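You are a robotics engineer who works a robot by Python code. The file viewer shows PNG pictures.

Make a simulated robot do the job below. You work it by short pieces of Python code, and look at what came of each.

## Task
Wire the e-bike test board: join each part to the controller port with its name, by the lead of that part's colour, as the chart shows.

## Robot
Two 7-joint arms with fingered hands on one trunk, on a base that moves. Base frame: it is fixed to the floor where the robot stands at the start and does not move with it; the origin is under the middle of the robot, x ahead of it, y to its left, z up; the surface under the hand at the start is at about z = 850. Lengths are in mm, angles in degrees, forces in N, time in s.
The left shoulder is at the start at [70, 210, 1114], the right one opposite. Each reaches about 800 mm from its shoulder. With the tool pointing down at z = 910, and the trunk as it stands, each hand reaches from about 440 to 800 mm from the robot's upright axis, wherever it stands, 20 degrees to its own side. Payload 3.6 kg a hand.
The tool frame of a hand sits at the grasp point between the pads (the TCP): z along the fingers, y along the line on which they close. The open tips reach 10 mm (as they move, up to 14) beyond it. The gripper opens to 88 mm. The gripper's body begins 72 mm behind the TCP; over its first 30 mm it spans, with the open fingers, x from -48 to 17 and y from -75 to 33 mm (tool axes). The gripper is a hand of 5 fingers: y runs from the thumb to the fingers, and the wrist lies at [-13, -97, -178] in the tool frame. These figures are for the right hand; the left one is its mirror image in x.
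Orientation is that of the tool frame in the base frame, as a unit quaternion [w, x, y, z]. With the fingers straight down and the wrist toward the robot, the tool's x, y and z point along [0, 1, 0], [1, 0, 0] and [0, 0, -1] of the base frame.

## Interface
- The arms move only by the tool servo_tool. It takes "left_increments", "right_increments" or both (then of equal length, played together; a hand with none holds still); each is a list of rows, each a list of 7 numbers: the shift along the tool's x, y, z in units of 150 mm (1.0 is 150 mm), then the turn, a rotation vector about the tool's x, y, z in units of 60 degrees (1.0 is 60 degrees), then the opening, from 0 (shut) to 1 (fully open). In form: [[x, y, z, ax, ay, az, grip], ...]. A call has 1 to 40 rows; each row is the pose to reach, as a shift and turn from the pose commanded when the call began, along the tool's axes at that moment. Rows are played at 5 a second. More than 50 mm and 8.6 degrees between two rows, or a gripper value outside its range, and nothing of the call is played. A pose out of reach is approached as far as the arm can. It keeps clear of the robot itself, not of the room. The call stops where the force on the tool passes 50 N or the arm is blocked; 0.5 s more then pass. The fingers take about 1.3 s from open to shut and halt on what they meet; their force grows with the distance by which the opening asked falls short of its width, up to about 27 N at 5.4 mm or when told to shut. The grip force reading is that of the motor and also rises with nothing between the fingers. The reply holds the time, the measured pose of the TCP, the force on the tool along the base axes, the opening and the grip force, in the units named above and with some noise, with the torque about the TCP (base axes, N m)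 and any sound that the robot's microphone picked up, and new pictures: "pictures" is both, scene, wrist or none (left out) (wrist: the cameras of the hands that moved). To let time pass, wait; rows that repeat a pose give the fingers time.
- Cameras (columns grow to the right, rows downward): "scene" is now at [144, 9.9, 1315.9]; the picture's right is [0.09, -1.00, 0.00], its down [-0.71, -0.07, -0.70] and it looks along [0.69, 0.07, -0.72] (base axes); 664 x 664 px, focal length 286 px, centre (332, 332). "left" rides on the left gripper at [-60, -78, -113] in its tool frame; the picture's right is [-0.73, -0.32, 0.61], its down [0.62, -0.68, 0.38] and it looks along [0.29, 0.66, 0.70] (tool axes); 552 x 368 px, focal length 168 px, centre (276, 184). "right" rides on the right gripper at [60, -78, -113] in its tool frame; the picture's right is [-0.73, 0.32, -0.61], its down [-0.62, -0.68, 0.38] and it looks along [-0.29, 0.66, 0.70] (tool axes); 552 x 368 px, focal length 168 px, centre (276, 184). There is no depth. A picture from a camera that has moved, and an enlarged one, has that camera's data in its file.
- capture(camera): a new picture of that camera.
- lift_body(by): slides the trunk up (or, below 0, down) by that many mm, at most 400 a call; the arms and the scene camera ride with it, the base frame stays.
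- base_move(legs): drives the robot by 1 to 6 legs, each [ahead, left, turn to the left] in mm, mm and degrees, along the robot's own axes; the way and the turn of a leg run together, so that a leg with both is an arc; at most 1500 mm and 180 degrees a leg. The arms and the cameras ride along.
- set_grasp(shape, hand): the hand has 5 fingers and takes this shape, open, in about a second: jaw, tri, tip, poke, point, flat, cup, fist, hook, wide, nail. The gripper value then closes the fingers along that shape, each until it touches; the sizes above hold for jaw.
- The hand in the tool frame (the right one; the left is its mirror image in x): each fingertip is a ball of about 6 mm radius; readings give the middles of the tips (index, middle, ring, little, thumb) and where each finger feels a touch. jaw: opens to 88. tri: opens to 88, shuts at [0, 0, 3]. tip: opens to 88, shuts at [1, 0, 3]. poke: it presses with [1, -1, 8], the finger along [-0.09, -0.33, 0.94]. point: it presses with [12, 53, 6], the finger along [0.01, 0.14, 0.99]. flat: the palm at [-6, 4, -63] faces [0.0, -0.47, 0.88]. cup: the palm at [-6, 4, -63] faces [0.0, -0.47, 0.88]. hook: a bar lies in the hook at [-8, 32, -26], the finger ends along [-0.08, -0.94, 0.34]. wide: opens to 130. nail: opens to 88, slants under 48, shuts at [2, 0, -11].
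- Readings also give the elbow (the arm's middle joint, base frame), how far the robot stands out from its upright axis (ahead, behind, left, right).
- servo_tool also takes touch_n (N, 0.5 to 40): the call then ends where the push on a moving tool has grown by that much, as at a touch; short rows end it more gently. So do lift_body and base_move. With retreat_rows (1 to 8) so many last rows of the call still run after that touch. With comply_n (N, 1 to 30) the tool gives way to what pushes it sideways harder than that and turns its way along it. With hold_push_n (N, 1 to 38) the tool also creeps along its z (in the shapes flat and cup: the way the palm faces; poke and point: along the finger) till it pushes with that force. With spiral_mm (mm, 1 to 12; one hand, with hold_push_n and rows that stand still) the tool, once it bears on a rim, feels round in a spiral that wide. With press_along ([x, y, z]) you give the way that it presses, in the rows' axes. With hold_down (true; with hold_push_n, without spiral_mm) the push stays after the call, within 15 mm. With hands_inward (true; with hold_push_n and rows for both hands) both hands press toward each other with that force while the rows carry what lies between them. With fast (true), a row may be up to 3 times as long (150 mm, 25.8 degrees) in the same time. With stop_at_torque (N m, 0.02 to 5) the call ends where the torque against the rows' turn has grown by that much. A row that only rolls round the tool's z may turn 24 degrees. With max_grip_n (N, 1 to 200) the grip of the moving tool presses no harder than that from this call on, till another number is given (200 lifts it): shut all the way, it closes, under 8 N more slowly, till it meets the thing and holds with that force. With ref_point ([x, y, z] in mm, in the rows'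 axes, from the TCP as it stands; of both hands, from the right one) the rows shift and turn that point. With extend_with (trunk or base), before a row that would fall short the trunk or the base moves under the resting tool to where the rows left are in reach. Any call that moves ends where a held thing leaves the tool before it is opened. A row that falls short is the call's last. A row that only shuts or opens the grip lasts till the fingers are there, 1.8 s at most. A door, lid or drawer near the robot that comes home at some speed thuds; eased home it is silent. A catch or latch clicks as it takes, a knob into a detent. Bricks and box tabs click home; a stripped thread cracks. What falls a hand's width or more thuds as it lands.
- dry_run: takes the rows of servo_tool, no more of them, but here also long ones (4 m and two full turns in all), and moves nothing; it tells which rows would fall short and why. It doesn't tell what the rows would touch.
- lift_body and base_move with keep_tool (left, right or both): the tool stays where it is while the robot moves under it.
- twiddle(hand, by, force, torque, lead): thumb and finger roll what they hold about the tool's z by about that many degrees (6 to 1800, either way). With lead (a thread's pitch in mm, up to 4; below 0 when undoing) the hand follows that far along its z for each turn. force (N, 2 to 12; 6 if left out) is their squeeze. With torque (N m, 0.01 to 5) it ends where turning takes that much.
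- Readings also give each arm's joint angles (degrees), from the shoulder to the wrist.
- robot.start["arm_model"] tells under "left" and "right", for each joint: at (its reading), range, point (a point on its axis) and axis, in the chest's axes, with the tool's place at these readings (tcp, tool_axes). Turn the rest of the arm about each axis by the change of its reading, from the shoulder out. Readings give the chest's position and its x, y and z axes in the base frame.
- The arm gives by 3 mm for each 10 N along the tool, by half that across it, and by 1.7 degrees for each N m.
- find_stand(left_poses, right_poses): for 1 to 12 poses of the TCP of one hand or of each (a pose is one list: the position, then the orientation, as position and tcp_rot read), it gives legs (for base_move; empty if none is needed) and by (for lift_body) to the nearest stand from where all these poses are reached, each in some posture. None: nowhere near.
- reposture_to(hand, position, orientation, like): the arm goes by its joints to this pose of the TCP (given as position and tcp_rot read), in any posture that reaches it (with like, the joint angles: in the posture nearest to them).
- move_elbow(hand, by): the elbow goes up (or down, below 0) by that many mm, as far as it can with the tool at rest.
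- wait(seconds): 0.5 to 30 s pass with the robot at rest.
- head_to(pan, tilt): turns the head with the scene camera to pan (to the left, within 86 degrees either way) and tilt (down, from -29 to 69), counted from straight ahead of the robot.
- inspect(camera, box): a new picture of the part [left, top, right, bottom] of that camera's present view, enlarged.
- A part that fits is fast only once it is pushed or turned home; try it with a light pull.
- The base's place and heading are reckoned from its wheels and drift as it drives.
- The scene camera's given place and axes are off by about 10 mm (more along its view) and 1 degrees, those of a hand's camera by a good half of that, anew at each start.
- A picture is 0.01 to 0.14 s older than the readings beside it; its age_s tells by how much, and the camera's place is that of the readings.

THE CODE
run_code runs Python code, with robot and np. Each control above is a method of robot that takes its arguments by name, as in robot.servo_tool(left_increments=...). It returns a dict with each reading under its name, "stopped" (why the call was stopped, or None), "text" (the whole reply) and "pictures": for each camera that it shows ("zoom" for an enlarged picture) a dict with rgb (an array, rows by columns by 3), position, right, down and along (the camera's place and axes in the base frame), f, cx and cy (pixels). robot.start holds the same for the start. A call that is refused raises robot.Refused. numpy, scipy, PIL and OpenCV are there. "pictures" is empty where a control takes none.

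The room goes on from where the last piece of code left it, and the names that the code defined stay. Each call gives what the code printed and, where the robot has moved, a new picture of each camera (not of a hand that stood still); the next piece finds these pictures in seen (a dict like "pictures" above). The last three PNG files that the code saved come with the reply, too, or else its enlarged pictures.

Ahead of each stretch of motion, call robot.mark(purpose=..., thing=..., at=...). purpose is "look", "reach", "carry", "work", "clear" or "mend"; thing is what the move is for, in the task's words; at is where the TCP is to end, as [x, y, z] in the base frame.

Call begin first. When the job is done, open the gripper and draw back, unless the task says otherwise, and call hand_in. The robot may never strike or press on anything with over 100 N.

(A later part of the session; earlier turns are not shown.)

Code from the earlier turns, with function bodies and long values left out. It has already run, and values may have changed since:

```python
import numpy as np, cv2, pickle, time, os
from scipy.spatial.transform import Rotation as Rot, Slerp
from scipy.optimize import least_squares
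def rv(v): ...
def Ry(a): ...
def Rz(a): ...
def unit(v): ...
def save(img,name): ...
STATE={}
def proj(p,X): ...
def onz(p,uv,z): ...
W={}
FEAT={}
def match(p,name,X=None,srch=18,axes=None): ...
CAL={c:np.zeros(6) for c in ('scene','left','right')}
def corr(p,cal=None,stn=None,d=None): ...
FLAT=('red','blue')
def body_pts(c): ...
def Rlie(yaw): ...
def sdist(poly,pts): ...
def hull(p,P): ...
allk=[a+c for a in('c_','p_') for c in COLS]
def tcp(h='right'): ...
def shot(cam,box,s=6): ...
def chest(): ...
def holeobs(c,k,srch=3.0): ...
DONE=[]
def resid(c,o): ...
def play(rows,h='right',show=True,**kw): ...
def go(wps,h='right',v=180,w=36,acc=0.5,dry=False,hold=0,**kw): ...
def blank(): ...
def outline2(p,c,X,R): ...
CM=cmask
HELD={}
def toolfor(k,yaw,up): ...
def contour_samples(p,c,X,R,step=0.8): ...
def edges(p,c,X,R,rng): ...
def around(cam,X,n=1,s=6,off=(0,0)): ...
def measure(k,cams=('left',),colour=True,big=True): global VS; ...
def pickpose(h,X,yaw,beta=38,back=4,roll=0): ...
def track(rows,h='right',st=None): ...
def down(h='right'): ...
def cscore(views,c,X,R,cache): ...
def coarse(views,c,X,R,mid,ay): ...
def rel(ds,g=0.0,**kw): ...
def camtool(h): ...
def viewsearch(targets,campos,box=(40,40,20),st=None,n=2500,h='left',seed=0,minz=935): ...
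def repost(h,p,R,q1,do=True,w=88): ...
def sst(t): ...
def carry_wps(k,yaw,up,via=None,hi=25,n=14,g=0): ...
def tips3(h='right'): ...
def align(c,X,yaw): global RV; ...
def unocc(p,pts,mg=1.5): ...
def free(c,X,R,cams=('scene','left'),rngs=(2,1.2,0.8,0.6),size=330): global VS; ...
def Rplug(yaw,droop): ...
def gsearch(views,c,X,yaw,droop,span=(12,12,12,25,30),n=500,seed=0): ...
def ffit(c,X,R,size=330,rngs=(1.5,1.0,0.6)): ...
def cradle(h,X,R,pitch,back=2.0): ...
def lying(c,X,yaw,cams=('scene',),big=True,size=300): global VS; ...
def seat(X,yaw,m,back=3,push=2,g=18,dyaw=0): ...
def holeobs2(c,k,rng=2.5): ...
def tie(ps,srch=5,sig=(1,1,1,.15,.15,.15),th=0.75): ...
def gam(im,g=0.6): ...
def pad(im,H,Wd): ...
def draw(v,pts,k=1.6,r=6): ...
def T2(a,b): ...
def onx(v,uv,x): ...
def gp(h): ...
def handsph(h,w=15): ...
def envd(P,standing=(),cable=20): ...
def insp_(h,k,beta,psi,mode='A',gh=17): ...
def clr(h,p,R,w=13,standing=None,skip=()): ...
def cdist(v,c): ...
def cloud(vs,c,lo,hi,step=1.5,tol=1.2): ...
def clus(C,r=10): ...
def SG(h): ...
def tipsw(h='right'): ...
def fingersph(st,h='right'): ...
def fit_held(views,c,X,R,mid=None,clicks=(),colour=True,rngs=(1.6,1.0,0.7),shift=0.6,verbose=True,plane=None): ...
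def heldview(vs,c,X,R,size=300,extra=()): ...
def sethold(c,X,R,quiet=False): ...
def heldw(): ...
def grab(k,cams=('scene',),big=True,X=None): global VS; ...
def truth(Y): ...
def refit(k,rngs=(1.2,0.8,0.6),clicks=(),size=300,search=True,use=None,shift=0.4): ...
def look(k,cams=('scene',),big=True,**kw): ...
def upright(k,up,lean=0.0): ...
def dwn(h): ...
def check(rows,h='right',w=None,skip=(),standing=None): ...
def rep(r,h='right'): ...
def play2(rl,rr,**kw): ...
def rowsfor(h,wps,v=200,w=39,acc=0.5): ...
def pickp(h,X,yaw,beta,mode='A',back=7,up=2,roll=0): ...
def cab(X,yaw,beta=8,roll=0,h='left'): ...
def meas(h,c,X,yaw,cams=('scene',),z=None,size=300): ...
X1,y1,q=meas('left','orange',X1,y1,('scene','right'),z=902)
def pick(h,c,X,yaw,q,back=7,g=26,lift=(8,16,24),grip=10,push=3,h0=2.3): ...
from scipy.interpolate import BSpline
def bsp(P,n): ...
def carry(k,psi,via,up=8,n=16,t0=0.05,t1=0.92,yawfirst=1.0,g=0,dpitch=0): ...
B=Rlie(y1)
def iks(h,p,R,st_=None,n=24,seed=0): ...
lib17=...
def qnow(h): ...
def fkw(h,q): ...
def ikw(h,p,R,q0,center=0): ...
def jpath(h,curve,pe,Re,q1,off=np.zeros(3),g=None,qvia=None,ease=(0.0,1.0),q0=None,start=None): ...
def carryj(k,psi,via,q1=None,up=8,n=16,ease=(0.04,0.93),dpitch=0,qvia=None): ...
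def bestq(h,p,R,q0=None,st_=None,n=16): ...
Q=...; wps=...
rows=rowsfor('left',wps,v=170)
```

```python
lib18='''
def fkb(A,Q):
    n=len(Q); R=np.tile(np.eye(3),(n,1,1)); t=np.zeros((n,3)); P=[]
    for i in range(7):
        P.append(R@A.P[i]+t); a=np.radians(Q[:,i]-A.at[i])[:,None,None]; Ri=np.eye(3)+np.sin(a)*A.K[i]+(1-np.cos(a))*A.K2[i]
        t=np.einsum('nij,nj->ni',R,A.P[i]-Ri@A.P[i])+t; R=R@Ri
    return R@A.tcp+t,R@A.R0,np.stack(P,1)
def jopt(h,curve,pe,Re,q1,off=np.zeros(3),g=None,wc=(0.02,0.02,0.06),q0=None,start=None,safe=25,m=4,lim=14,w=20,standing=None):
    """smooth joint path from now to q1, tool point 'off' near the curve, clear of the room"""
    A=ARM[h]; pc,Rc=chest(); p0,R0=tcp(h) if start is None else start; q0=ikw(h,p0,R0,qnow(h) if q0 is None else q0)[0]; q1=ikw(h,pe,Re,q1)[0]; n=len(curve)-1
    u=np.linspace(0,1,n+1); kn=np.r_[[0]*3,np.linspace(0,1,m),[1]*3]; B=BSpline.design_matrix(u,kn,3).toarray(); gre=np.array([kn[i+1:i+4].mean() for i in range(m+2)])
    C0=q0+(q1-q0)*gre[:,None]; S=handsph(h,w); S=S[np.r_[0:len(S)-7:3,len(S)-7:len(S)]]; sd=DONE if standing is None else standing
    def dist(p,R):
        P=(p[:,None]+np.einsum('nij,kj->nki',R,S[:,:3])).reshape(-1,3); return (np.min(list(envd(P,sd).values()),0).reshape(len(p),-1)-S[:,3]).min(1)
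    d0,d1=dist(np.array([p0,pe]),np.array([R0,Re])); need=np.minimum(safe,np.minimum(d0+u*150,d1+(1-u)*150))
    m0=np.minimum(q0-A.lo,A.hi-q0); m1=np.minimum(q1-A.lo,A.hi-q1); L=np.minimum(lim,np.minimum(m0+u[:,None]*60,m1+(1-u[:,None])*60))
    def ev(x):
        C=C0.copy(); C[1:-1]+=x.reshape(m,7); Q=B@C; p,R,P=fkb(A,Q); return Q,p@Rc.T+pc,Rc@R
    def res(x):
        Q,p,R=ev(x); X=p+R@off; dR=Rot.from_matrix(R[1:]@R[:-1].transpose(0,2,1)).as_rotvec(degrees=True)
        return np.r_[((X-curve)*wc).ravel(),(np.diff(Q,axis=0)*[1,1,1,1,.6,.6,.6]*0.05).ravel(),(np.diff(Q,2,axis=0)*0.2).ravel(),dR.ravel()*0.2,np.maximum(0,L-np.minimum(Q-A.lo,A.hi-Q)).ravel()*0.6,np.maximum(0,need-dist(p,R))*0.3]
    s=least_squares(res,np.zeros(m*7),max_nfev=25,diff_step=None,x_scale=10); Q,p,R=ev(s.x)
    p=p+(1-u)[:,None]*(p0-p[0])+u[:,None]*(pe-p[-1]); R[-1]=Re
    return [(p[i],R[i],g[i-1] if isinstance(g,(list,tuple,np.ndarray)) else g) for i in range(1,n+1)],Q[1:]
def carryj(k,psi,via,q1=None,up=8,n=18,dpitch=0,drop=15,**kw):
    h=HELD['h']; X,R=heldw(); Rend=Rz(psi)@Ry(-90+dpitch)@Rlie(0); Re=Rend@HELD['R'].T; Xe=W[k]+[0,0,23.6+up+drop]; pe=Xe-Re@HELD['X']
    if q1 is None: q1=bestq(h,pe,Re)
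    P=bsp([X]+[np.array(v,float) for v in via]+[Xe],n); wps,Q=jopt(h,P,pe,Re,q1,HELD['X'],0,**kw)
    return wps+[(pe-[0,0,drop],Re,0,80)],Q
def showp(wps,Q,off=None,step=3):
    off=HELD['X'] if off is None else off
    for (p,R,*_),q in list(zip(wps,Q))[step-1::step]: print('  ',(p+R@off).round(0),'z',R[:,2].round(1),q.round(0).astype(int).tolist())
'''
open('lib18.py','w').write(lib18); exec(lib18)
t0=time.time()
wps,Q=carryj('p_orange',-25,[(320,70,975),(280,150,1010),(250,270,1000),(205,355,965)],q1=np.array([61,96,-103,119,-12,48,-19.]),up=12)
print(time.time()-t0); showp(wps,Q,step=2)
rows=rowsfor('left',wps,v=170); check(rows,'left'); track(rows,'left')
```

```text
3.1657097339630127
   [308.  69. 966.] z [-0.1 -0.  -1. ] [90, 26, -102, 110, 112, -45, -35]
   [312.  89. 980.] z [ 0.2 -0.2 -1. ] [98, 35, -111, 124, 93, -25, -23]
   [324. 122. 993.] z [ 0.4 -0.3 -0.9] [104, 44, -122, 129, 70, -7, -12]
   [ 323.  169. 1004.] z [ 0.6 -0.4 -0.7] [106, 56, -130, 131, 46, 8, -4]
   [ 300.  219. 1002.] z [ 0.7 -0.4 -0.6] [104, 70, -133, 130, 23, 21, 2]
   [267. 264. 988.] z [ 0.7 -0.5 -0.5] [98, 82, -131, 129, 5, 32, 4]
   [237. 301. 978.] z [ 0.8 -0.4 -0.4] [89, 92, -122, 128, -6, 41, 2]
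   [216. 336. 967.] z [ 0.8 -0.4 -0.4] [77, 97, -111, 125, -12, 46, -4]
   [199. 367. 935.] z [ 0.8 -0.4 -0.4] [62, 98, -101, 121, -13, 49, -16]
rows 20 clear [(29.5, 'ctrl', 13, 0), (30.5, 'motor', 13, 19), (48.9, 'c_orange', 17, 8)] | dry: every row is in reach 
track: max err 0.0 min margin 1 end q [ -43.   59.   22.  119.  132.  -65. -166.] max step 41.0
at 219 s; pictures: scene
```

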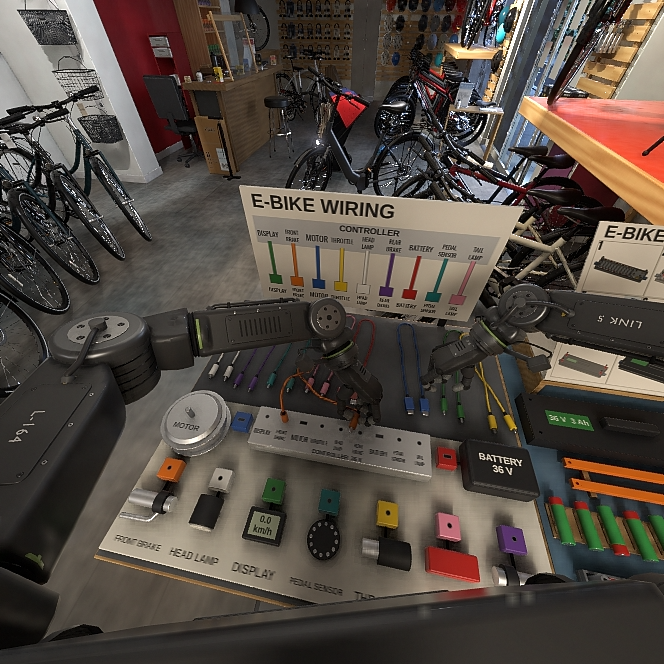

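```python
robot.mark(purpose='carry',thing='second orange plug to the FRONT BRAKE part socket',at=[float(x) for x in wps[-1][0]])
r=play(rows,'left',max_grip_n=9); print(r['left_fingertips'][0],r['left_fingertips'][4],r['left_elbow'])
X,Rp=look('p_orange',('scene',))
```

```text
t 224.4 stop  | p [205.4 360.9 923.3] F [-0.4, -0.1, 0.3] w 5.4 g 3.9 q [-43, 59, 22, 119, 132, -64, -166]
   > left_touch: [[-2.0, 3.1, -8.6], -, -, -, [-1.9, -7.4, -10.5]]
[-3.3, 6.7, -10.0] [-2.2, -12.9, -11.6] [-179.7, 486.4, 1065.3]
left tie [ 0.15  1.2  -0.54 -0.06  0.09  0.2 ] n 3 bad {} 
scene tie [-0.12 -0.35  0.04 -0.    0.14 -0.03] n 15 bad {} 
coarse [-5.22 -0.44  2.35 -1.75 -1.59]
fit pts [('l', 0, 40), ('l', 1, 24), ('s', 0, 9)] shift [ 0.05 -0.01  0.  ] sd [0.26 0.36 0.11 0.8  1.17]
held: pitch 26.6 skew 2.6 pinch in plug (h,side,fwd) [-0.52  0.11 -3.77]
tip-hole [-1.87 -0.42 13.9 ] lean xy deg [ 1.15 -3.74] wide [ 0.42  0.91 -0.05]
at 224 s; pictures: scene, left, a.png
```

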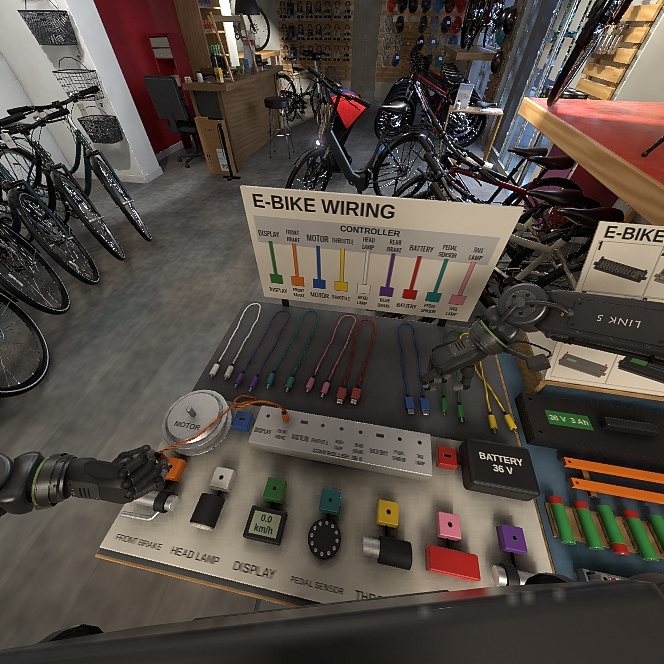

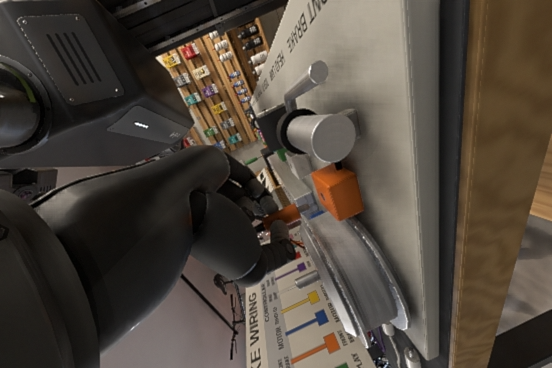

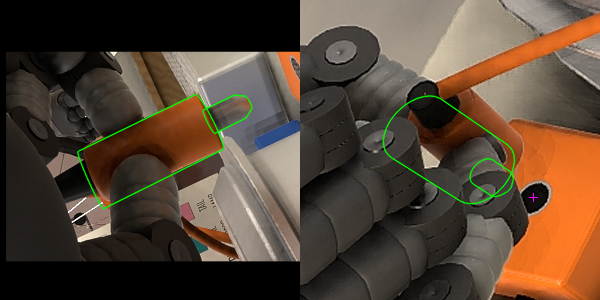

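```python
print(CAL)
CAL['left'][:3]+=np.array([2.14,1.87,0.26])
sethold('orange',tipsw('left').mean(0)-(tcp('left')[1]@HELD['R0'])@np.array([2.2,0,-5.5]),tcp('left')[1]@HELD['R0'])
X,Rp=look('p_orange',('scene',))
z=around('left',W['p_orange']+[0,0,10],1,6); z['d']=VS[0]['d']; z=corr(z)
im=gam(z['rgb']).copy(); t=np.linspace(0,6.3,40); ring=W['p_orange']+np.c_[3.2*np.cos(t),3.2*np.sin(t),0*t]
im=cv2.resize(im,None,fx=2,fy=2,interpolation=cv2.INTER_CUBIC); cv2.polylines(im,[np.round((proj(z,ring)*2+0.5)*16).astype(np.int32)],True,(0,255,0),1,cv2.LINE_AA,4); save(im,'b')
```

```text
{'scene': array([ -2.88,  -8.84, -20.86,  -0.14,  -0.02,  -0.32]), 'left': array([-3.61, -4.35, 11.01, -0.06,  0.2 ,  0.58]), 'right': array([ -8.33,  -4.2 , -10.34,   0.6 ,   0.14,   0.28])}
held: pitch 24.1 skew -0.4 pinch in plug (h,side,fwd) [ 2.2  0.  -5.5]
left tie [-0.14  0.97 -0.12 -0.07 -0.02  0.07] n 2 bad {} 
scene tie [-0.06 -0.34  0.06 -0.    0.15 -0.03] n 15 bad {} 
coarse [ 6.49 -5.04  0.32 -0.5  -0.64]
fit pts [('l', 0, 45), ('l', 1, 24), ('s', 0, 12)] shift [0.02 0.09 0.06] sd [0.21 0.3  0.12 0.54 0.63]
held: pitch 29.7 skew 3.2 pinch in plug (h,side,fwd) [ 1.46 -0.59 -4.68]
tip-hole [ 1.47 -1.6  13.23] lean xy deg [ 3.66 -5.59] wide [ 0.43  0.9  -0.06]
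at 224 s; pictures: a.png, b.png
```

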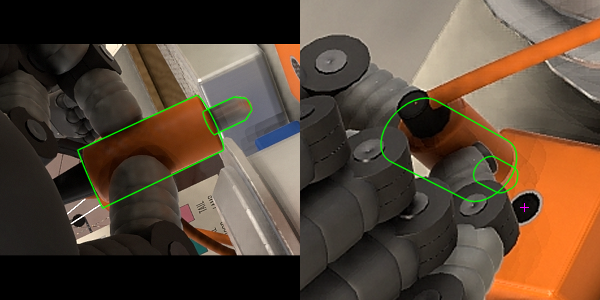

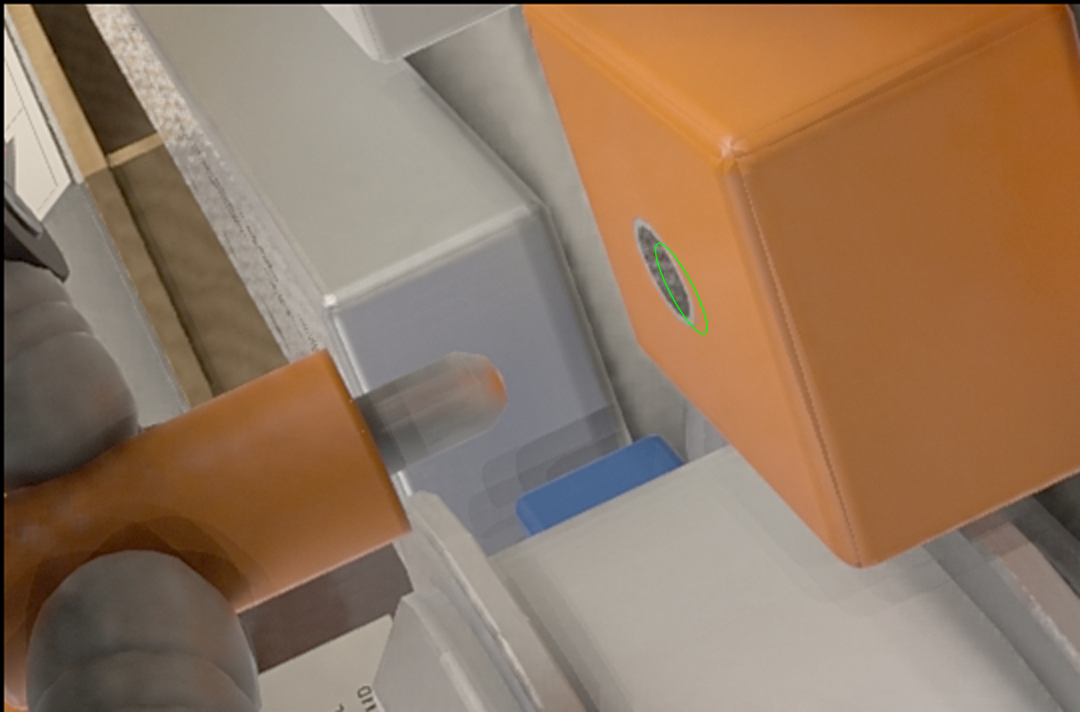

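```python
lib19='''
def holeobs3(v,k,srch=4.0):
    X=W[k]; d=unit(v['position']-X)
    if d[2]<0.05: return None
    t=np.linspace(0,2*np.pi,48,endpoint=False)
    def ring(e): return X+(np.c_[np.clip(np.cos(t)*30,-2.9-e,2.9+e),np.clip(np.sin(t)*40,-6.6-e,6.6+e),0*t] if k[2:] in FLAT else np.c_[(3.5+e)*np.cos(t),(3.5+e)*np.sin(t),0*t])
    u=proj(v,X); kk=np.linalg.norm(proj(v,X+v['right'])-u); a,b=proj(v,ring(0))-u,proj(v,ring(3.2))-u; r=int(np.abs(b).max())+3; m=int(srch*kk)+1
    H,Wd=v['rgb'].shape[:2]; x0,y0=int(round(u[0]))-r-m,int(round(u[1]))-r-m
    if x0<0 or y0<0 or x0+2*(r+m)+1>Wd or y0+2*(r+m)+1>H: return None
    im=np.log(cv2.GaussianBlur(v['rgb'][y0:y0+2*(r+m)+1,x0:x0+2*(r+m)+1].astype(np.float32),(0,0),0.7)+10)
    def fill(P):
        o=np.zeros((2*r+1,)*2,np.uint8); cv2.fillPoly(o,[np.round((P+r)*16).astype(np.int32)],255,cv2.LINE_AA,4); return o.astype(np.float32)/255
    A,Bm=fill(a),fill(b); O=np.clip(Bm-A,0,1); A/=A.sum(); O/=O.sum(); f=lambda I,K:cv2.matchTemplate(np.ascontiguousarray(I),K,cv2.TM_CCORR)
    dm=0; vo=0
    for ch in range(3):
        I=im[...,ch]; mo=f(I,O); dm=dm+(f(I,A)-mo)**2; vo=vo+f(I*I,O)-mo**2
    sc=np.sqrt(dm)-1.0*np.sqrt(np.maximum(vo,0)); j,i=np.unravel_index(sc.argmax(),sc.shape)
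    if i in(0,sc.shape[1]-1) or j in(0,sc.shape[0]-1): return None
    sub=lambda a,b,c:0.5*(a-c)/(a-2*b+c)
    return np.array([x0+r+i+sub(*sc[j,i-1:i+2]),y0+r+j+sub(*sc[j-1:j+2,i])]),float(sc.max())
def big(v,X,rad=26,size=620,polys=(),g=0.6):
    """enlarged crop with a grid; BIG keeps the map back to the picture"""
    u=proj(v,X); k=size/2/(rad*np.linalg.norm(proj(v,X+v['right'])-u)); M=np.array([[k,0,size/2-k*u[0]],[0,k,size/2-k*u[1]]]); t=gam(cv2.warpAffine(v['rgb'],M,(size,size),flags=cv2.INTER_CUBIC),g).copy()
    for x in range(50,size,50):
        for y in range(50,size,50): t[y-1:y+1,x-1:x+1]=(255,255,0)
    for x in range(100,size,100): cv2.putText(t,str(x),(x-12,11),0,0.38,(255,255,0),1); cv2.putText(t,str(x),(0,x+4),0,0.38,(255,255,0),1)
    for P in polys: cv2.polylines(t,[np.round((hull(v,P)*k+M[:,2])*16).astype(np.int32)],True,(0,255,0),1,cv2.LINE_AA,4)
    BIG[v['cam']]=M; return t
BIG={}
def unbig(cam,uv): M=BIG[cam]; return (np.array(uv,float)-M[:,2])/M[0,0]
def plugpolys(c,X,R,k=None):
    t=np.linspace(0,2*np.pi,24,endpoint=False); ring=lambda r,z:np.c_[r*np.cos(t),r*np.sin(t),np.full(24,z)]
    o=[P@R.T+X for P in body_pts(c)+(np.vstack([ring(3.7,-14),ring(3.0,-23)]),)]
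    if k: o.append(W[k]+ring(3.3,0))
    return o
'''
open('lib19.py','w').write(lib19); exec(lib19)
print(holeobs3(z,'p_orange'),proj(z,W['p_orange']),holeobs3(VS[1],'p_orange'),proj(VS[1],W['p_orange']))
save(big(VS[1],X,polys=plugpolys('orange',X,Rp,'p_orange'),size=800,rad=32),'a')
```

```text
(array([331.2 , 134.85]), 0.5483152866363525) [339.93 143.78] (array([380.83, 368.03]), 0.7125284671783447) [382.94 366.75]
at 224 s; pictures: a.png
```

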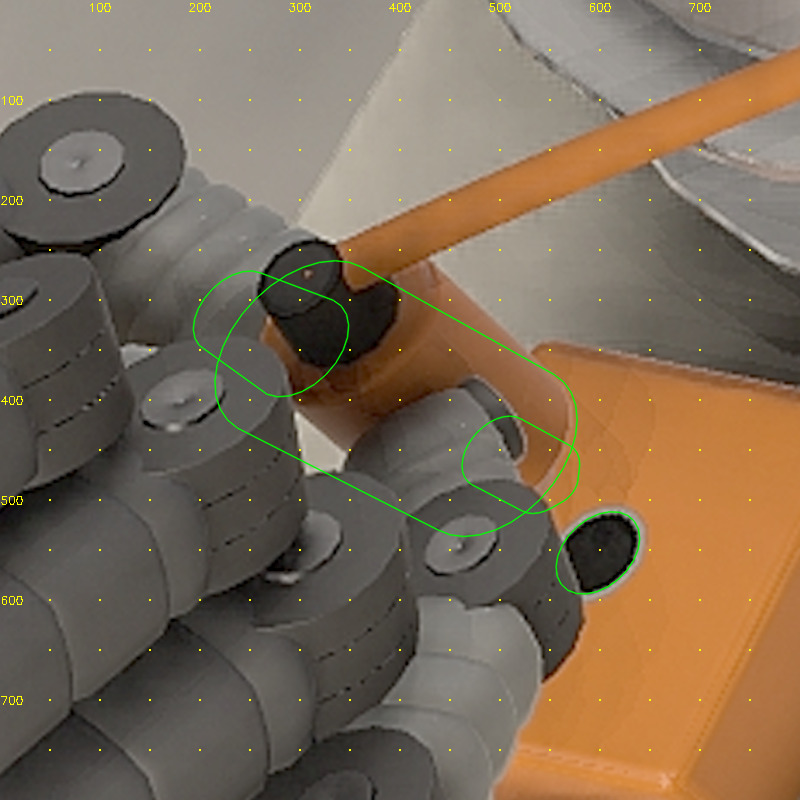

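```python
lib20='''
def tie3(ps,k=None,srch=5,sig=(1.5,1.5,1.5,0.15,0.15,0.15),th=0.75,quiet=False):
    for p in ps: p['d']=np.zeros(6)
    obs=[]
    for ip,p in enumerate(ps):
        c=corr(p); H,Wd=c['rgb'].shape[:2]
        for kk in FEAT:
            if (W[kk]-c['position'])@c['along']<20: continue
            try: m=match(c,kk,X=W[kk],srch=srch)
            except Exception: m=None
            if m and m[1]>th: obs.append((ip,kk,m[0],1.0))
        for kk in allk:
            if kk in DONE or (W[kk]-c['position'])@c['along']<20: continue
            m=None
            if unit(c['position']-W[kk])[2]>0.3:
                m=holeobs(c,kk,min(srch,4)); m=m if m and m[1]>0.8 else None
            if m is None and c['cam']!='scene' and np.linalg.norm(c['position']-W[kk])<300 and (ip==0 or kk!=k):
                m=holeobs3(c,kk,4); m=m if m and m[1]>0.3 else None
            if m: obs.append((ip,kk,m[0],2.0 if kk==k else 1.0))
    if not obs: print(ps[0]['cam'],'no features'); return set()
    def f(d):
        cs=[corr(p,d=d) for p in ps]; return np.r_[np.concatenate([resid(cs[ip],{kk:uv}).ravel()*w/0.15 for ip,kk,uv,w in obs]),d/np.array(sig)]
    d=least_squares(f,np.zeros(6),loss='soft_l1').x; s=least_squares(f,d,loss='cauchy',f_scale=2); d=s.x
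    e=np.linalg.norm(f(d)[:-6].reshape(-1,2),axis=1)*0.15/np.array([o[3] for o in obs])
    for p in ps: p['d']=d.copy(); p['cov']=np.linalg.inv(s.jac.T@s.jac+np.diag(1e-3/np.array(sig)**2))
    good={o[1] for o,x in zip(obs,e) if x<0.5}
    if not quiet: print(ps[0]['cam'],'tie',d,'n',len(good),'hole' if k in good else '','bad',{o[1]:round(float(x),1) for o,x in zip(obs,e) if x>=0.5})
    return good
def grab(k,cams=('scene',),big=True,X=None):
    global VS
    h=HELD['h']; X=heldw()[0] if X is None else X; VS=[]; Xc=X if k is None or np.linalg.norm(X-W[k])>60 else 0.65*X+0.35*W[k]
    for cam in (h,)+tuple(cams):
        z=around(cam,Xc,1,6 if cam!=h or k is None else 5)
        if big:
            if cam=='scene': wd=around(cam,np.array([np.clip(X[0]-40,200,300),np.clip(X[1],-100,260),880.]),1,2.6)
            else: wd=shot(cam,[0,0,552,368],2.5)
            z['good']=tie3([z,wd],k,sig=(1.5,1.5,1.5,.15,.15,.15) if cam!='scene' else (.6,.6,.6,.12,.12,.12))
        VS.append(corr(z))
    return VS
def fit2(views,c,X,R,mid,Sinv,clicks=(),rngs=(1.5,1.0,0.7),sh=None,hs=1.0):
    """own camera first; sh = shift from the own camera's frame to the other cameras' frame"""
    b,pn=body_pts(c); X=np.array(X,float); X00,R00=X.copy(),R.copy(); sh=np.zeros(3) if sh is None else sh; own=HELD['h']
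    rob=lambda d,s:np.sign(d)*s*np.sqrt(np.log1p((d/s)**2))
    for n_,stage in enumerate(([rngs[0]] if clicks else [])+list(rngs)):
        R0=R; O=[]
        for p in (views[:1] if clicks and n_==0 else views):
            e,k=edges(p,c,X+(sh if p['cam']!=own else 0),R,stage); O+=[(p,i,pts,w,k) for i,(pts,w) in enumerate(e) if len(pts)>2]
        def res(x,sc):
            R=R0@rv(np.radians(x[3:6])); out=[]
            for p,part,pts,w,k in O: out.append(rob(sdist(hull(p,(b,pn)[part]@R.T+x[:3]+(x[6:] if p['cam']!=own else 0)),pts)/k,sc)*w/0.4)
            for cam,uv,zz in clicks:
                p=[v for v in views if v['cam']==cam][0]; Y=x[:3]+R[:,2]*zz+(x[6:] if cam!=own else 0); out.append((proj(p,Y)-uv)/p['f']*((Y-p['position'])@p['along'])/0.2)
            out+=[(x[:3]-X00)/5,Rot.from_matrix(R00.T@R).as_rotvec(degrees=True)/np.array([5,12,4 if c in FLAT else 1]),Sinv@x[6:],(((mid-x[:3])@R)[:2]-[HELD.get('h0',2.2),0])/np.array([hs,0.6])]
            return np.concatenate(out)
        s=least_squares(res,np.r_[X,0,0,0,sh],args=(stage*0.3,),max_nfev=25); x=s.x; X=x[:3]; R=R0@rv(np.radians(x[3:6])); sh=x[6:]
    Jt=np.zeros((3,9)); Jt[:,:3]=np.eye(3); Jt[:,6:]=np.eye(3); Jt[:,3]=-R[:,1]*23.6*np.pi/180; Jt[:,4]=R[:,0]*23.6*np.pi/180; Cv=np.linalg.inv(s.jac.T@s.jac)
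    print('pts',[(o[0]['cam'][0],o[1],len(o[2])) for o in O],'shift',sh,'sd tip',np.sqrt(np.diag(Jt@Cv@Jt.T)),'sd ang',np.sqrt(np.diag(Cv))[3:5])
    return X,R,sh
def refit(k,rngs=(1.4,0.9,0.6),clicks=(),size=400,search=True,use=None):
    c=HELD['c']; h=HELD['h']; p,Rt=tcp(h); Xh,Q=truth(p+Rt@HELD['X0']); Rh=Q@Rt@HELD['R0']; mid=truth(tipsw(h).mean(0))[0]; V=VS if use is None else [VS[i] for i in use]
    if search: Xh,Rh=coarse(V[:1],c,Xh,Rh,mid,Q@Rt[:,1])
    v=VS[0]; rr=Xh-v['position']; Jd=np.hstack([np.eye(3),-np.array([[0,-rr[2],rr[1]],[rr[2],0,-rr[0]],[-rr[1],rr[0],0]])*np.pi/180])
    C=(Jd@v['cov']@Jd.T if 'cov' in v else np.eye(3)*1.5**2)+np.eye(3)*0.25**2; w_,U=np.linalg.eigh(C); Sinv=(U/np.sqrt(w_)).T
    X,R,sh=fit2(V,c,Xh,Rh,mid,Sinv,[(cam,unbig(cam,uv),zz) for cam,uv,zz in clicks],rngs)
    q=(mid-X)@R; a=(Q@Rt).T@R[:,2]*SG(h); Xw=X+sh; sethold(c,Xw,R,quiet=True)
    print('held: pitch %.1f skew %.1f'%(np.degrees(np.arctan2(a[2],abs(a[0]))),np.degrees(np.arcsin(a[1]))),'pinch (h,side,fwd)',q); a=R[:,2]
    if k: print('TIP-HOLE',Xw+23.6*a-W[k],'lean xy deg',np.degrees(np.arcsin(a[:2])),'wide',R[:,1] if c in FLAT else '')
    save(np.hstack([big(v,(X if i==0 else Xw)+a*6,rad=34,size=size,polys=plugpolys(c,X if i==0 else Xw,R)+([plugpolys(c,X,R,k)[-1]-(sh if i==0 else 0)] if k else [])) for i,v in enumerate(VS)]),'a'); return Xw,R
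def plugpolys(c,X,R,k=None):
    t=np.linspace(0,2*np.pi,24,endpoint=False); ring=lambda r,z:np.c_[r*np.cos(t),r*np.sin(t),np.full(24,z)]
    o=[P@R.T+X for P in body_pts(c)+(np.vstack([ring(4.2,-14),ring(3.2,-22)]),)]
    if k: o.append(W[k]+(ring(3.3,0) if k[2:] not in FLAT else np.array([[x*2.7,y*6.4,0] for x in(-1,1) for y in(-1,1)])))
    return o
'''
open('lib20.py','w').write(lib20); exec(lib20)
uvs=[unbig('scene',u) for u in ((300,278),(346,318))]; Ys=[onz(VS[1],u,z_) for u,z_ in zip(uvs,(943,935))]
grab('p_orange'); BIG['scene']=np.array([[1,0,0],[0,1,0.]])
X,Rp=refit('p_orange',clicks=[('scene',proj(VS[1],Ys[0]),-22),('scene',proj(VS[1],Ys[1]),-14)],size=500)
```

```text
left tie [ 0.76  3.11 -0.35 -0.12 -0.01 -0.15] n 9 hole bad {}
scene tie [-0.25 -0.08 -0.14 -0.01  0.12 -0.06] n 13  bad {}
coarse [ 5.89 -4.91  0.28 -0.46 -0.67]
pts [('l', 0, 50), ('l', 1, 25), ('s', 0, 23)] shift [ 0.5  -0.89 -0.31] sd tip [0.19 0.32 0.26] sd ang [0.45 0.34]
held: pitch 22.6 skew -0.7 pinch (h,side,fwd) [ 3.55  1.33 -4.79]
TIP-HOLE [ 1.22  0.99 12.31] lean xy deg [-0.97  0.89] wide
at 224 s; pictures: a.png
```

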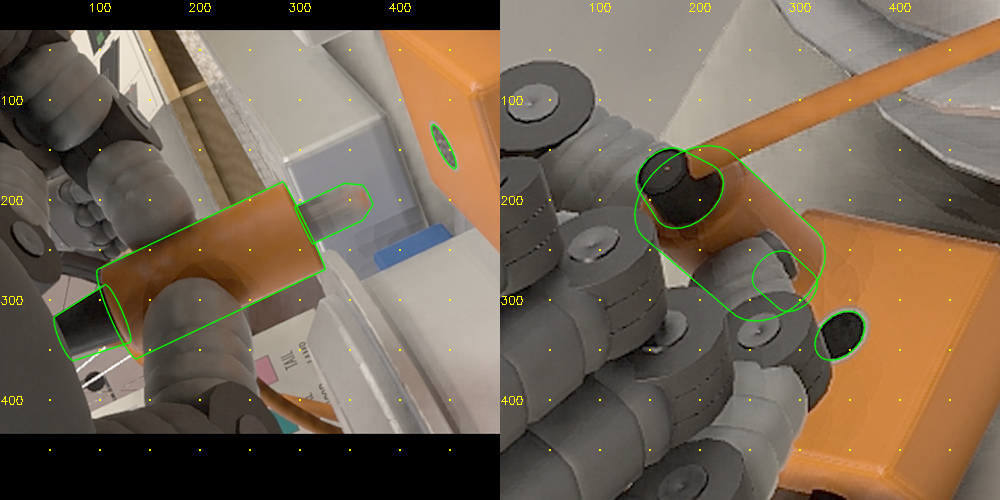

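```python
CAL['left'][:3]-=0.3*np.array([2.14,1.87,0.26])
pt,Rt=upright('p_orange',2.5)
print(clr('left',pt-[0,0,15],Rt))
r=go([(pt,Rt,0)],'left',v=60,w=25,acc=0.2,max_grip_n=6); print(r['left_fingertips'][0],r['left_fingertips'][4])
X,Rp=look('p_orange',search=False,size=450)
```

```text
[(5.6, 'parts', 5), (11.4, 'b_orange', 13)]
t 225.5 stop  | p [204.  360.4 912.6] F [0.2, -0.6, -0.3] w 5.7 g 3.2 q [-40, 54, 21, 118, 129, -68, -166]
   > left_touch: [[-1.7, 3.6, -9.8], -, -, -, [-2.2, -7.9, -10.0]]
[-3.3, 6.7, -10.0] [-2.2, -12.9, -11.6]
left tie [-0.17  2.33 -0.7  -0.16  0.03  0.04] n 7  bad {}
scene tie [-0.22 -0.04 -0.14 -0.01  0.13 -0.06] n 13  bad {}
pts [('l', 0, 10), ('l', 1, 19), ('s', 0, 19)] shift [ 0.76 -0.08 -0.32] sd tip [0.38 0.75 0.74] sd ang [1.11 1.04]
held: pitch 22.7 skew -0.9 pinch (h,side,fwd) [ 3.51 -0.19 -4.83]
TIP-HOLE [0.46 1.71 1.07] lean xy deg [-0.24 -0.06] wide
at 226 s; pictures: scene, left, a.png
```

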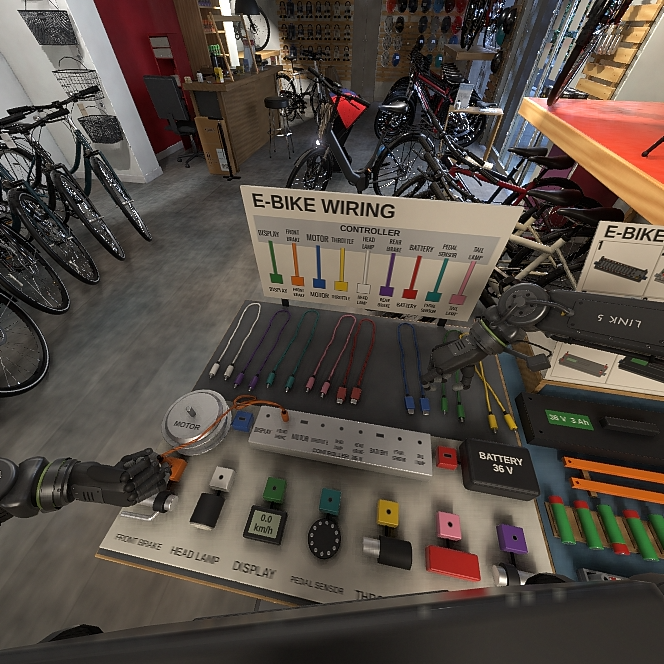

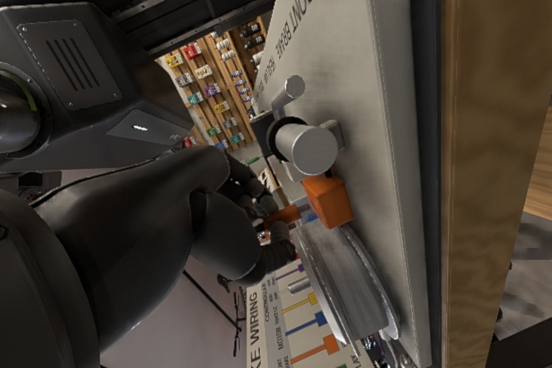

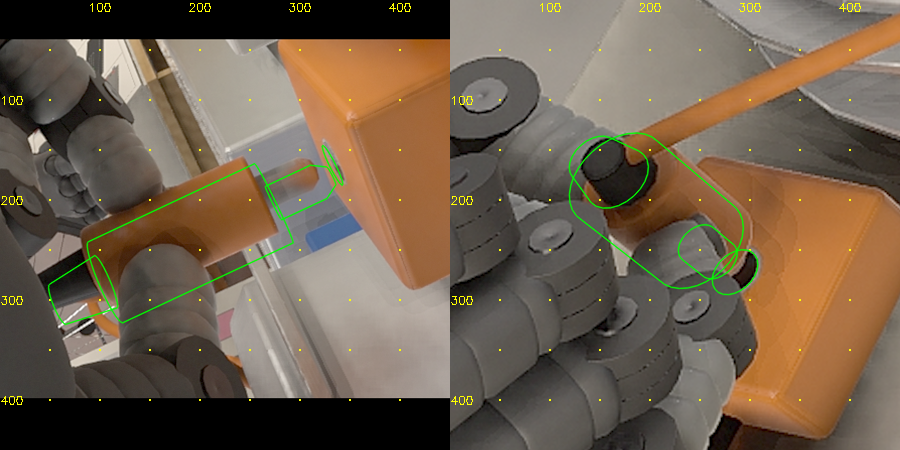

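```python
lib21='''
def sethold(c,X,R,quiet=True,inhand=None):
    h=HELD['h']; p,Rt=tcp(h); HELD.update(c=c,X=Rt.T@(X-p),R=Rt.T@R); HELD['Xin'],HELD['Rin']=(HELD['X'].copy(),HELD['R'].copy()) if inhand is None else inhand
def look(k,cams=('scene',),big=True,**kw):
    HELD['X0'],HELD['R0']=HELD['Xin'].copy(),HELD['Rin'].copy(); grab(k,cams,big); return refit(k,**kw)
def refit(k,rngs=(1.4,0.9,0.6),clicks=(),size=420,search=True,use=None):
    c=HELD['c']; h=HELD['h']; p,Rt=tcp(h); Xh,Q=truth(p+Rt@HELD['X0']); Rh=Q@Rt@HELD['R0']; mid=truth(tipsw(h).mean(0))[0]; V=VS if use is None else [VS[i] for i in use]
    if search: Xh,Rh=coarse(V[:1],c,Xh,Rh,mid,Q@Rt[:,1])
    v=VS[0]; rr=Xh-v['position']; Jd=np.hstack([np.eye(3),-np.array([[0,-rr[2],rr[1]],[rr[2],0,-rr[0]],[-rr[1],rr[0],0]])*np.pi/180])
    C=(Jd@v['cov']@Jd.T if 'cov' in v else np.eye(3)*1.5**2)+np.eye(3)*0.25**2; w_,U=np.linalg.eigh(C); Sinv=(U/np.sqrt(w_)).T
    X,R,sh=fit2(V,c,Xh,Rh,mid,Sinv,[(cam,unbig(cam,uv),zz) for cam,uv,zz in clicks],rngs)
    q=(mid-X)@R; Rtt=Q@Rt; a=Rtt.T@R[:,2]*SG(h); Xw=X+sh; sethold(c,Xw,R,inhand=(Rtt.T@(X-truth(p)[0]),Rtt.T@R))
    print('held: pitch %.1f skew %.1f'%(np.degrees(np.arctan2(a[2],abs(a[0]))),np.degrees(np.arcsin(a[1]))),'pinch (h,side,fwd)',q); a=R[:,2]
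    if k: print('TIP-HOLE',Xw+23.6*a-W[k],'lean xy deg',np.degrees(np.arcsin(a[:2])),'wide',R[:,1] if c in FLAT else '')
    save(np.hstack([big(v,(X if i==0 else Xw)+a*6,rad=34,size=size,polys=plugpolys(c,X if i==0 else Xw,R)+([plugpolys(c,X,R,k)[-1]-(sh if i==0 else 0)] if k else [])) for i,v in enumerate(VS)]),'a'); return Xw,R
def coarse(views,c,X,R,mid,ay):
    """search the pivot about the pinch line (ay), then polish; skew is kept small"""
    from scipy.optimize import minimize
    cache={}; cscore(views,c,X,R,cache); ax=unit(np.cross(ay,R[:,2]))
    def pose_(x):
        Q=rv(ay*np.radians(x[0]))@rv(ax*np.radians(x[1])); R2=Q@R; return mid+Q@(X-mid)+R2@x[2:5],R2
    f=lambda x:-cscore(views,c,*pose_(x),cache)+(x[0]/15)**2+(x[1]/0.7)**2+(x[2]/0.8)**2+(x[3]/0.5)**2+(x[4]/1.5)**2
    x=min([np.array([a,0,0,0,f_]) for a in range(-40,41,5) for f_ in(-3.,0,3.)],key=f)
    x=minimize(f,x,method='Nelder-Mead',options=dict(initial_simplex=x+np.vstack([np.zeros(5),np.diag([4,1,1,.7,1])]),maxfev=200,xatol=.05,fatol=.05)).x
    return pose_(x)
'''
open('lib21.py','w').write(lib21); exec(lib21)
t=np.array(STATE['left_fingertips'])[[0,4]].mean(0); HELD['X0']=t-HELD['R0']@np.array([3.0,0.7,-4.8])
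X,Rp=refit('p_orange',size=450)
```

```text
pts [('l', 0, 37), ('l', 1, 27), ('s', 0, 15)] shift [-0.13  0.    0.05] sd tip [0.47 0.93 0.81] sd ang [0.71 0.78]
held: pitch 20.9 skew -1.5 pinch (h,side,fwd) [ 1.73  0.95 -2.99]
TIP-HOLE [-3.14  2.14  3.24] lean xy deg [-1.56  1.23] wide
at 226 s; pictures: a.png
```

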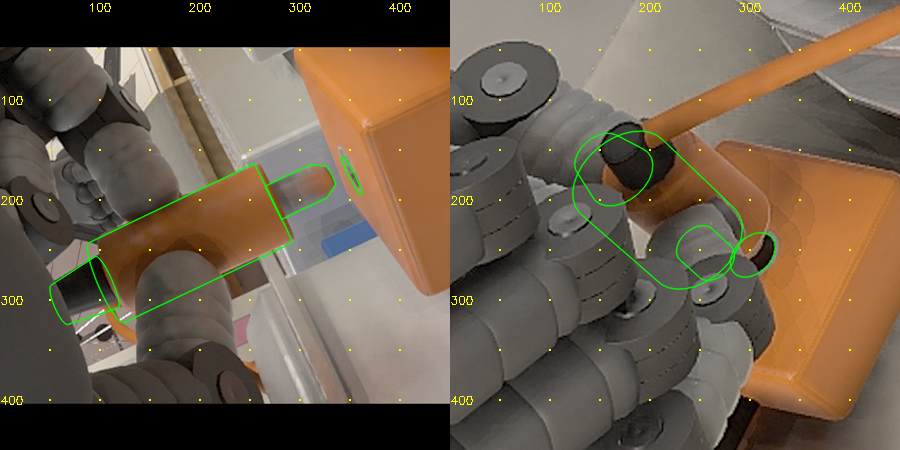

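```python
lib22='''
def shiftsearch(views,c,X,R,Sinv):
    """shift that lays the model (body colour, dark collar) on the other cameras' pictures"""
    from scipy.optimize import minimize
    data=[]
    for p in views:
        k=np.linalg.norm(proj(p,X+p['right'])-proj(p,X)); u=proj(p,X); g=np.arange(-32*k,32*k,0.5*k); pts=np.stack(np.meshgrid(u[0]+g,u[1]+g),-1).reshape(-1,2)
        H,Wd=p['rgb'].shape[:2]; pts=pts[(pts[:,0]>3)&(pts[:,1]>3)&(pts[:,0]<Wd-3)&(pts[:,1]<H-3)]
        if len(pts)<100: continue
        ij=np.round(pts[:,1]).astype(int),np.round(pts[:,0]).astype(int); col=CM(p['rgb'],c)[ij]; val=cv2.GaussianBlur(p['rgb'],(0,0),0.8).max(2)[ij]; free_=unocc(p,pts,1.0)
        ref=np.median(val[col]) if col.sum()>20 else 100; dark=(val<max(14,0.16*ref))&~col
        data.append((p,k,pts,np.where(col,1.0,np.where(free_,-0.8,-0.1)),np.where(dark,2.0,np.where(col,-2.0,np.where(free_,-1.2,-0.4)))))
    b,pn,rl=plugpolys(c,X,R); b=b[::1 if c in FLAT else 2]; rl=rl[::2]
    def score(sh):
        s=0
        for p,k,pts,wb,wr in data:
            sg=lambda P:1/(1+np.exp(np.clip(sdist(hull(p,P+sh),pts)/k/0.3,-30,30))); ib,ir=sg(b),sg(rl)
            if (p['position']-(X-14*R[:,2]))@R[:,2]<0: ib=ib*(1-ir)
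            else: ir=ir*(1-ib)
            s+=(ib*wb+ir*wr).sum()*0.25
        return -s+1.0*np.sum((Sinv@sh)**2)
    if not data: return np.zeros(3)
    S=np.linalg.inv(Sinv); j=np.argsort(-np.linalg.norm(S,axis=0)); a1,a2,a3=S[:,j].T
    x=min([unit(a1)*i+unit(a2)*jj for i in np.arange(-6,6.1,1.5) for jj in (-1.5,0,1.5)],key=score)
    return minimize(score,x,method='Nelder-Mead',options=dict(initial_simplex=x+np.vstack([np.zeros(3),np.eye(3)*0.8]),maxfev=70,xatol=.1,fatol=.2)).x
def refit(k,rngs=(1.2,0.8,0.6),clicks=(),size=420,search=True,use=None):
    c=HELD['c']; h=HELD['h']; p,Rt=tcp(h); Xh,Q=truth(p+Rt@HELD['X0']); Rh=Q@Rt@HELD['R0']; mid=truth(tipsw(h).mean(0))[0]; V=VS if use is None else [VS[i] for i in use]
    if search: Xh,Rh=coarse(V[:1],c,Xh,Rh,mid,Q@Rt[:,1])
    v=VS[0]; rr=Xh-v['position']; Jd=np.hstack([np.eye(3),-np.array([[0,-rr[2],rr[1]],[rr[2],0,-rr[0]],[-rr[1],rr[0],0]])*np.pi/180]); e=unit(rr)
    C=(Jd@v['cov']@Jd.T if 'cov' in v else np.eye(3)*1.5**2)+np.eye(3)*0.25**2+np.outer(e,e)*1.2**2; w_,U=np.linalg.eigh(C); Sinv=(U/np.sqrt(w_)).T
    sh=shiftsearch(V[1:],c,Xh,Rh,Sinv) if len(V)>1 and not clicks else np.zeros(3)
    X,R,sh=fit2(V,c,Xh,Rh,mid,Sinv,[(cam,unbig(cam,uv),zz) for cam,uv,zz in clicks],rngs,sh)
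    q=(mid-X)@R; Rtt=Q@Rt; a=Rtt.T@R[:,2]*SG(h); Xw=X+sh; sethold(c,Xw,R,inhand=(Rtt.T@(X-truth(p)[0]),Rtt.T@R))
    print('held: pitch %.1f skew %.1f'%(np.degrees(np.arctan2(a[2],abs(a[0]))),np.degrees(np.arcsin(a[1]))),'pinch (h,side,fwd)',q); a=R[:,2]
    if k: print('TIP-HOLE',Xw+23.6*a-W[k],'lean xy deg',np.degrees(np.arcsin(a[:2])),'wide',R[:,1] if c in FLAT else '')
    save(np.hstack([big(v,(X if i==0 else Xw)+a*6,rad=34,size=size,polys=plugpolys(c,X if i==0 else Xw,R)+([plugpolys(c,X,R,k)[-1]-(sh if i==0 else 0)] if k else [])) for i,v in enumerate(VS)]),'a'); return Xw,R
'''
open('lib22.py','w').write(lib22); exec(lib22)
t0=time.time(); X,Rp=refit('p_orange',size=450); print(time.time()-t0)
```

```text
pts [('l', 0, 45), ('l', 1, 27), ('s', 0, 29)] shift [ 2.38 -1.29 -0.16] sd tip [0.29 0.53 0.77] sd ang [0.6  0.62]
held: pitch 24.0 skew 0.4 pinch (h,side,fwd) [ 2.19  1.19 -3.33]
TIP-HOLE [ 0.6  -0.97  2.82] lean xy deg [ 0.41 -1.78] wide 
4.862002611160278
at 226 s; pictures: a.png
```

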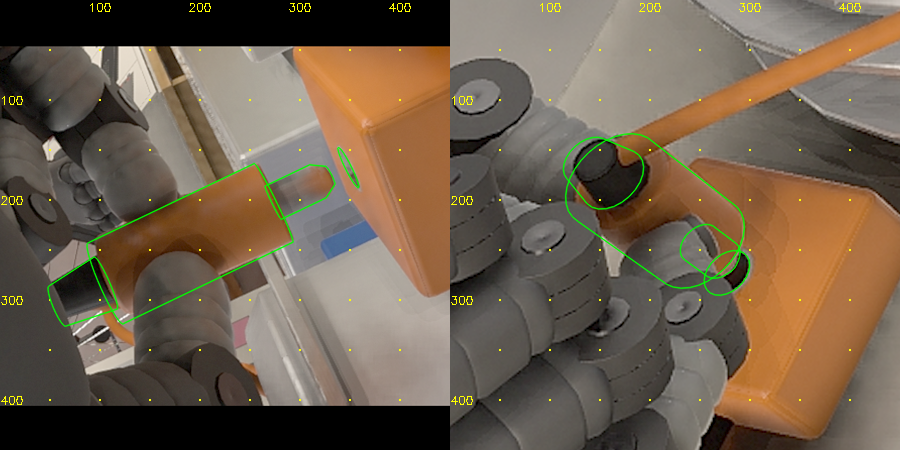

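```python
def enter(k,off,force=3):
    h=HELD['h']; p,R=tcp(h); up=off[2]; lat=np.array([-off[0],-off[1],0.])
    robot.mark(purpose='work',thing='%s plug into its socket (%s)'%(HELD['c'],'controller' if k[0]=='c' else 'part'),at=[float(x) for x in p+lat+[0,0,-up-12]])
    ds=np.arange(min(1,up-1),up+7.6,2.0)
    r=play([(p+lat+[0,0,-d],R,0) for d in ds],h,touch_n=force,max_grip_n=8); dep=p[2]-tcp(h)[0][2]-up; print('depth by the arm %.1f'%dep); return dep
def push(k,total=16,lat=(0,0),touch=22,rot=None):
    h=HELD['h']; p,R=tcp(h); l=np.r_[lat,0]
    r=play([(p+l+[0,0,-d],R,0) for d in [0.5]+list(np.linspace(0,total,6)[1:])],h,touch_n=touch,max_grip_n=26); print('went %.1f'%(p[2]-tcp(h)[0][2]),r[h+'_fingertips'][0],r[h+'_fingertips'][4]); return 'snap' in r['text']
dep=enter('p_orange',[0.4,-0.7,2.8])
if dep>2.0: print('SNAP',push('p_orange'))
a=around('left',W['p_orange']+[0,0,12],1,5); b=around('scene',W['p_orange']+[0,0,12],1,6)
save(np.hstack([big(corr(v),W['p_orange']+[0,0,12],rad=34,size=400) for v in (a,b)]),'a')
```

```text
t 227.3 stop stopped in row 5 (left hand): the force on the tool changed by as much as w | p [202.7 361.6 907.7] F [-0.4, 0.3, -0.5] w 5.7 g 5.7 q [-39, 54, 20, 117, 128, -69, -166]
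   > left_touch: [[-1.7, 3.3, -8.4], -, -, -, [-1.6, -7.3, -8.6]]
depth by the arm 2.1
t 229.1 stop  | p [203.5 360.5 895.9] F [1.3, 1.8, 16.7] w 3.9 g 26.3 q [-37, 53, 18, 115, 127, -69, -168]
   > left_touch: [[-0.7, 4.1, -5.3], -, -, -, [0.2, -8.6, -6.3]]
   > heard: snap
went 11.8 [-3.5, 8.2, -9.2] [1.4, -12.0, -10.6]
SNAP True
at 229 s; pictures: scene, left, a.png
```

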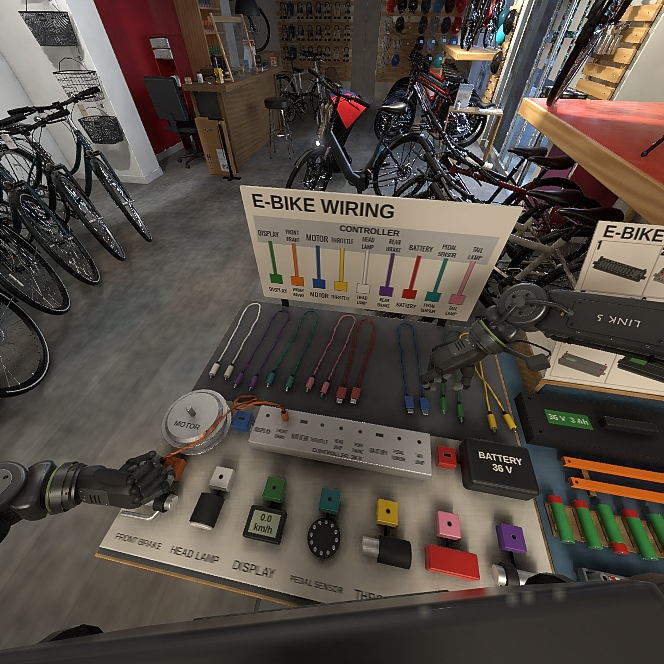

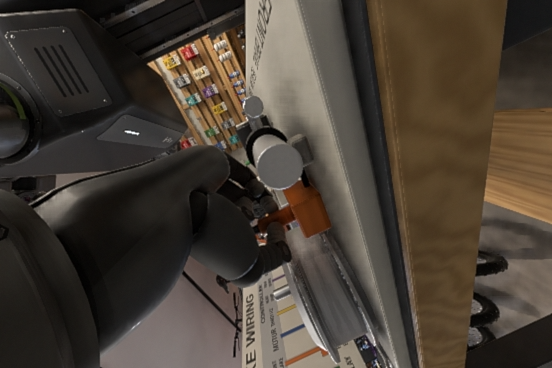

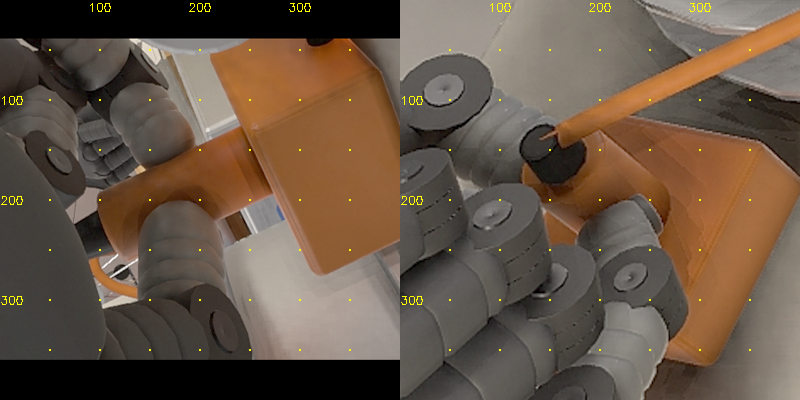

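```python
def release(k,back=22,up=45,g=28,extra=(),lift=6):
    h=HELD['h']; p,R=tcp(h); f=unit(R[:,2]*[1,1,0]); DONE.append(k) if k not in DONE else None
    robot.mark(purpose='clear',thing='%s plug'%HELD['c'],at=[float(x) for x in (extra[-1][0] if extra else p-f*(back+12)+[0,0,up])])
    r=play([(p+[0,0,lift],R,0.04),(p+[0,0,lift],R,g/88)],h,max_grip_n=200)
    p,R=tcp(h)
    return go([(p-f*back*0.8+[0,0,10],R,g,90),(p-f*(back+12)+[0,0,up],R,g,140)]+list(extra),h,v=200,w=39,acc=0.4)
r=release('p_orange',up=60)
s=shot('scene',[130,290,560,560],3); save(gam(s['rgb']),'a')
v=shot('right',[150,200,450,368],4); save(gam(v['rgb']),'b')
```

```text
t 230.8 stop  | p [203.8 360.3 896.6] F [-0.6, 0.2, -0.1] w 27.9 g 0.1 q [-38, 53, 18, 116, 127, -69, -167]
t 232.3 stop  | p [172.9 376.8 955.7] F [1.3, -0.2, -0.3] w 27.8 g 0.1 q [-49, 51, 37, 122, 132, -75, -162]
at 232 s; pictures: scene, left, a.png, b.png
```

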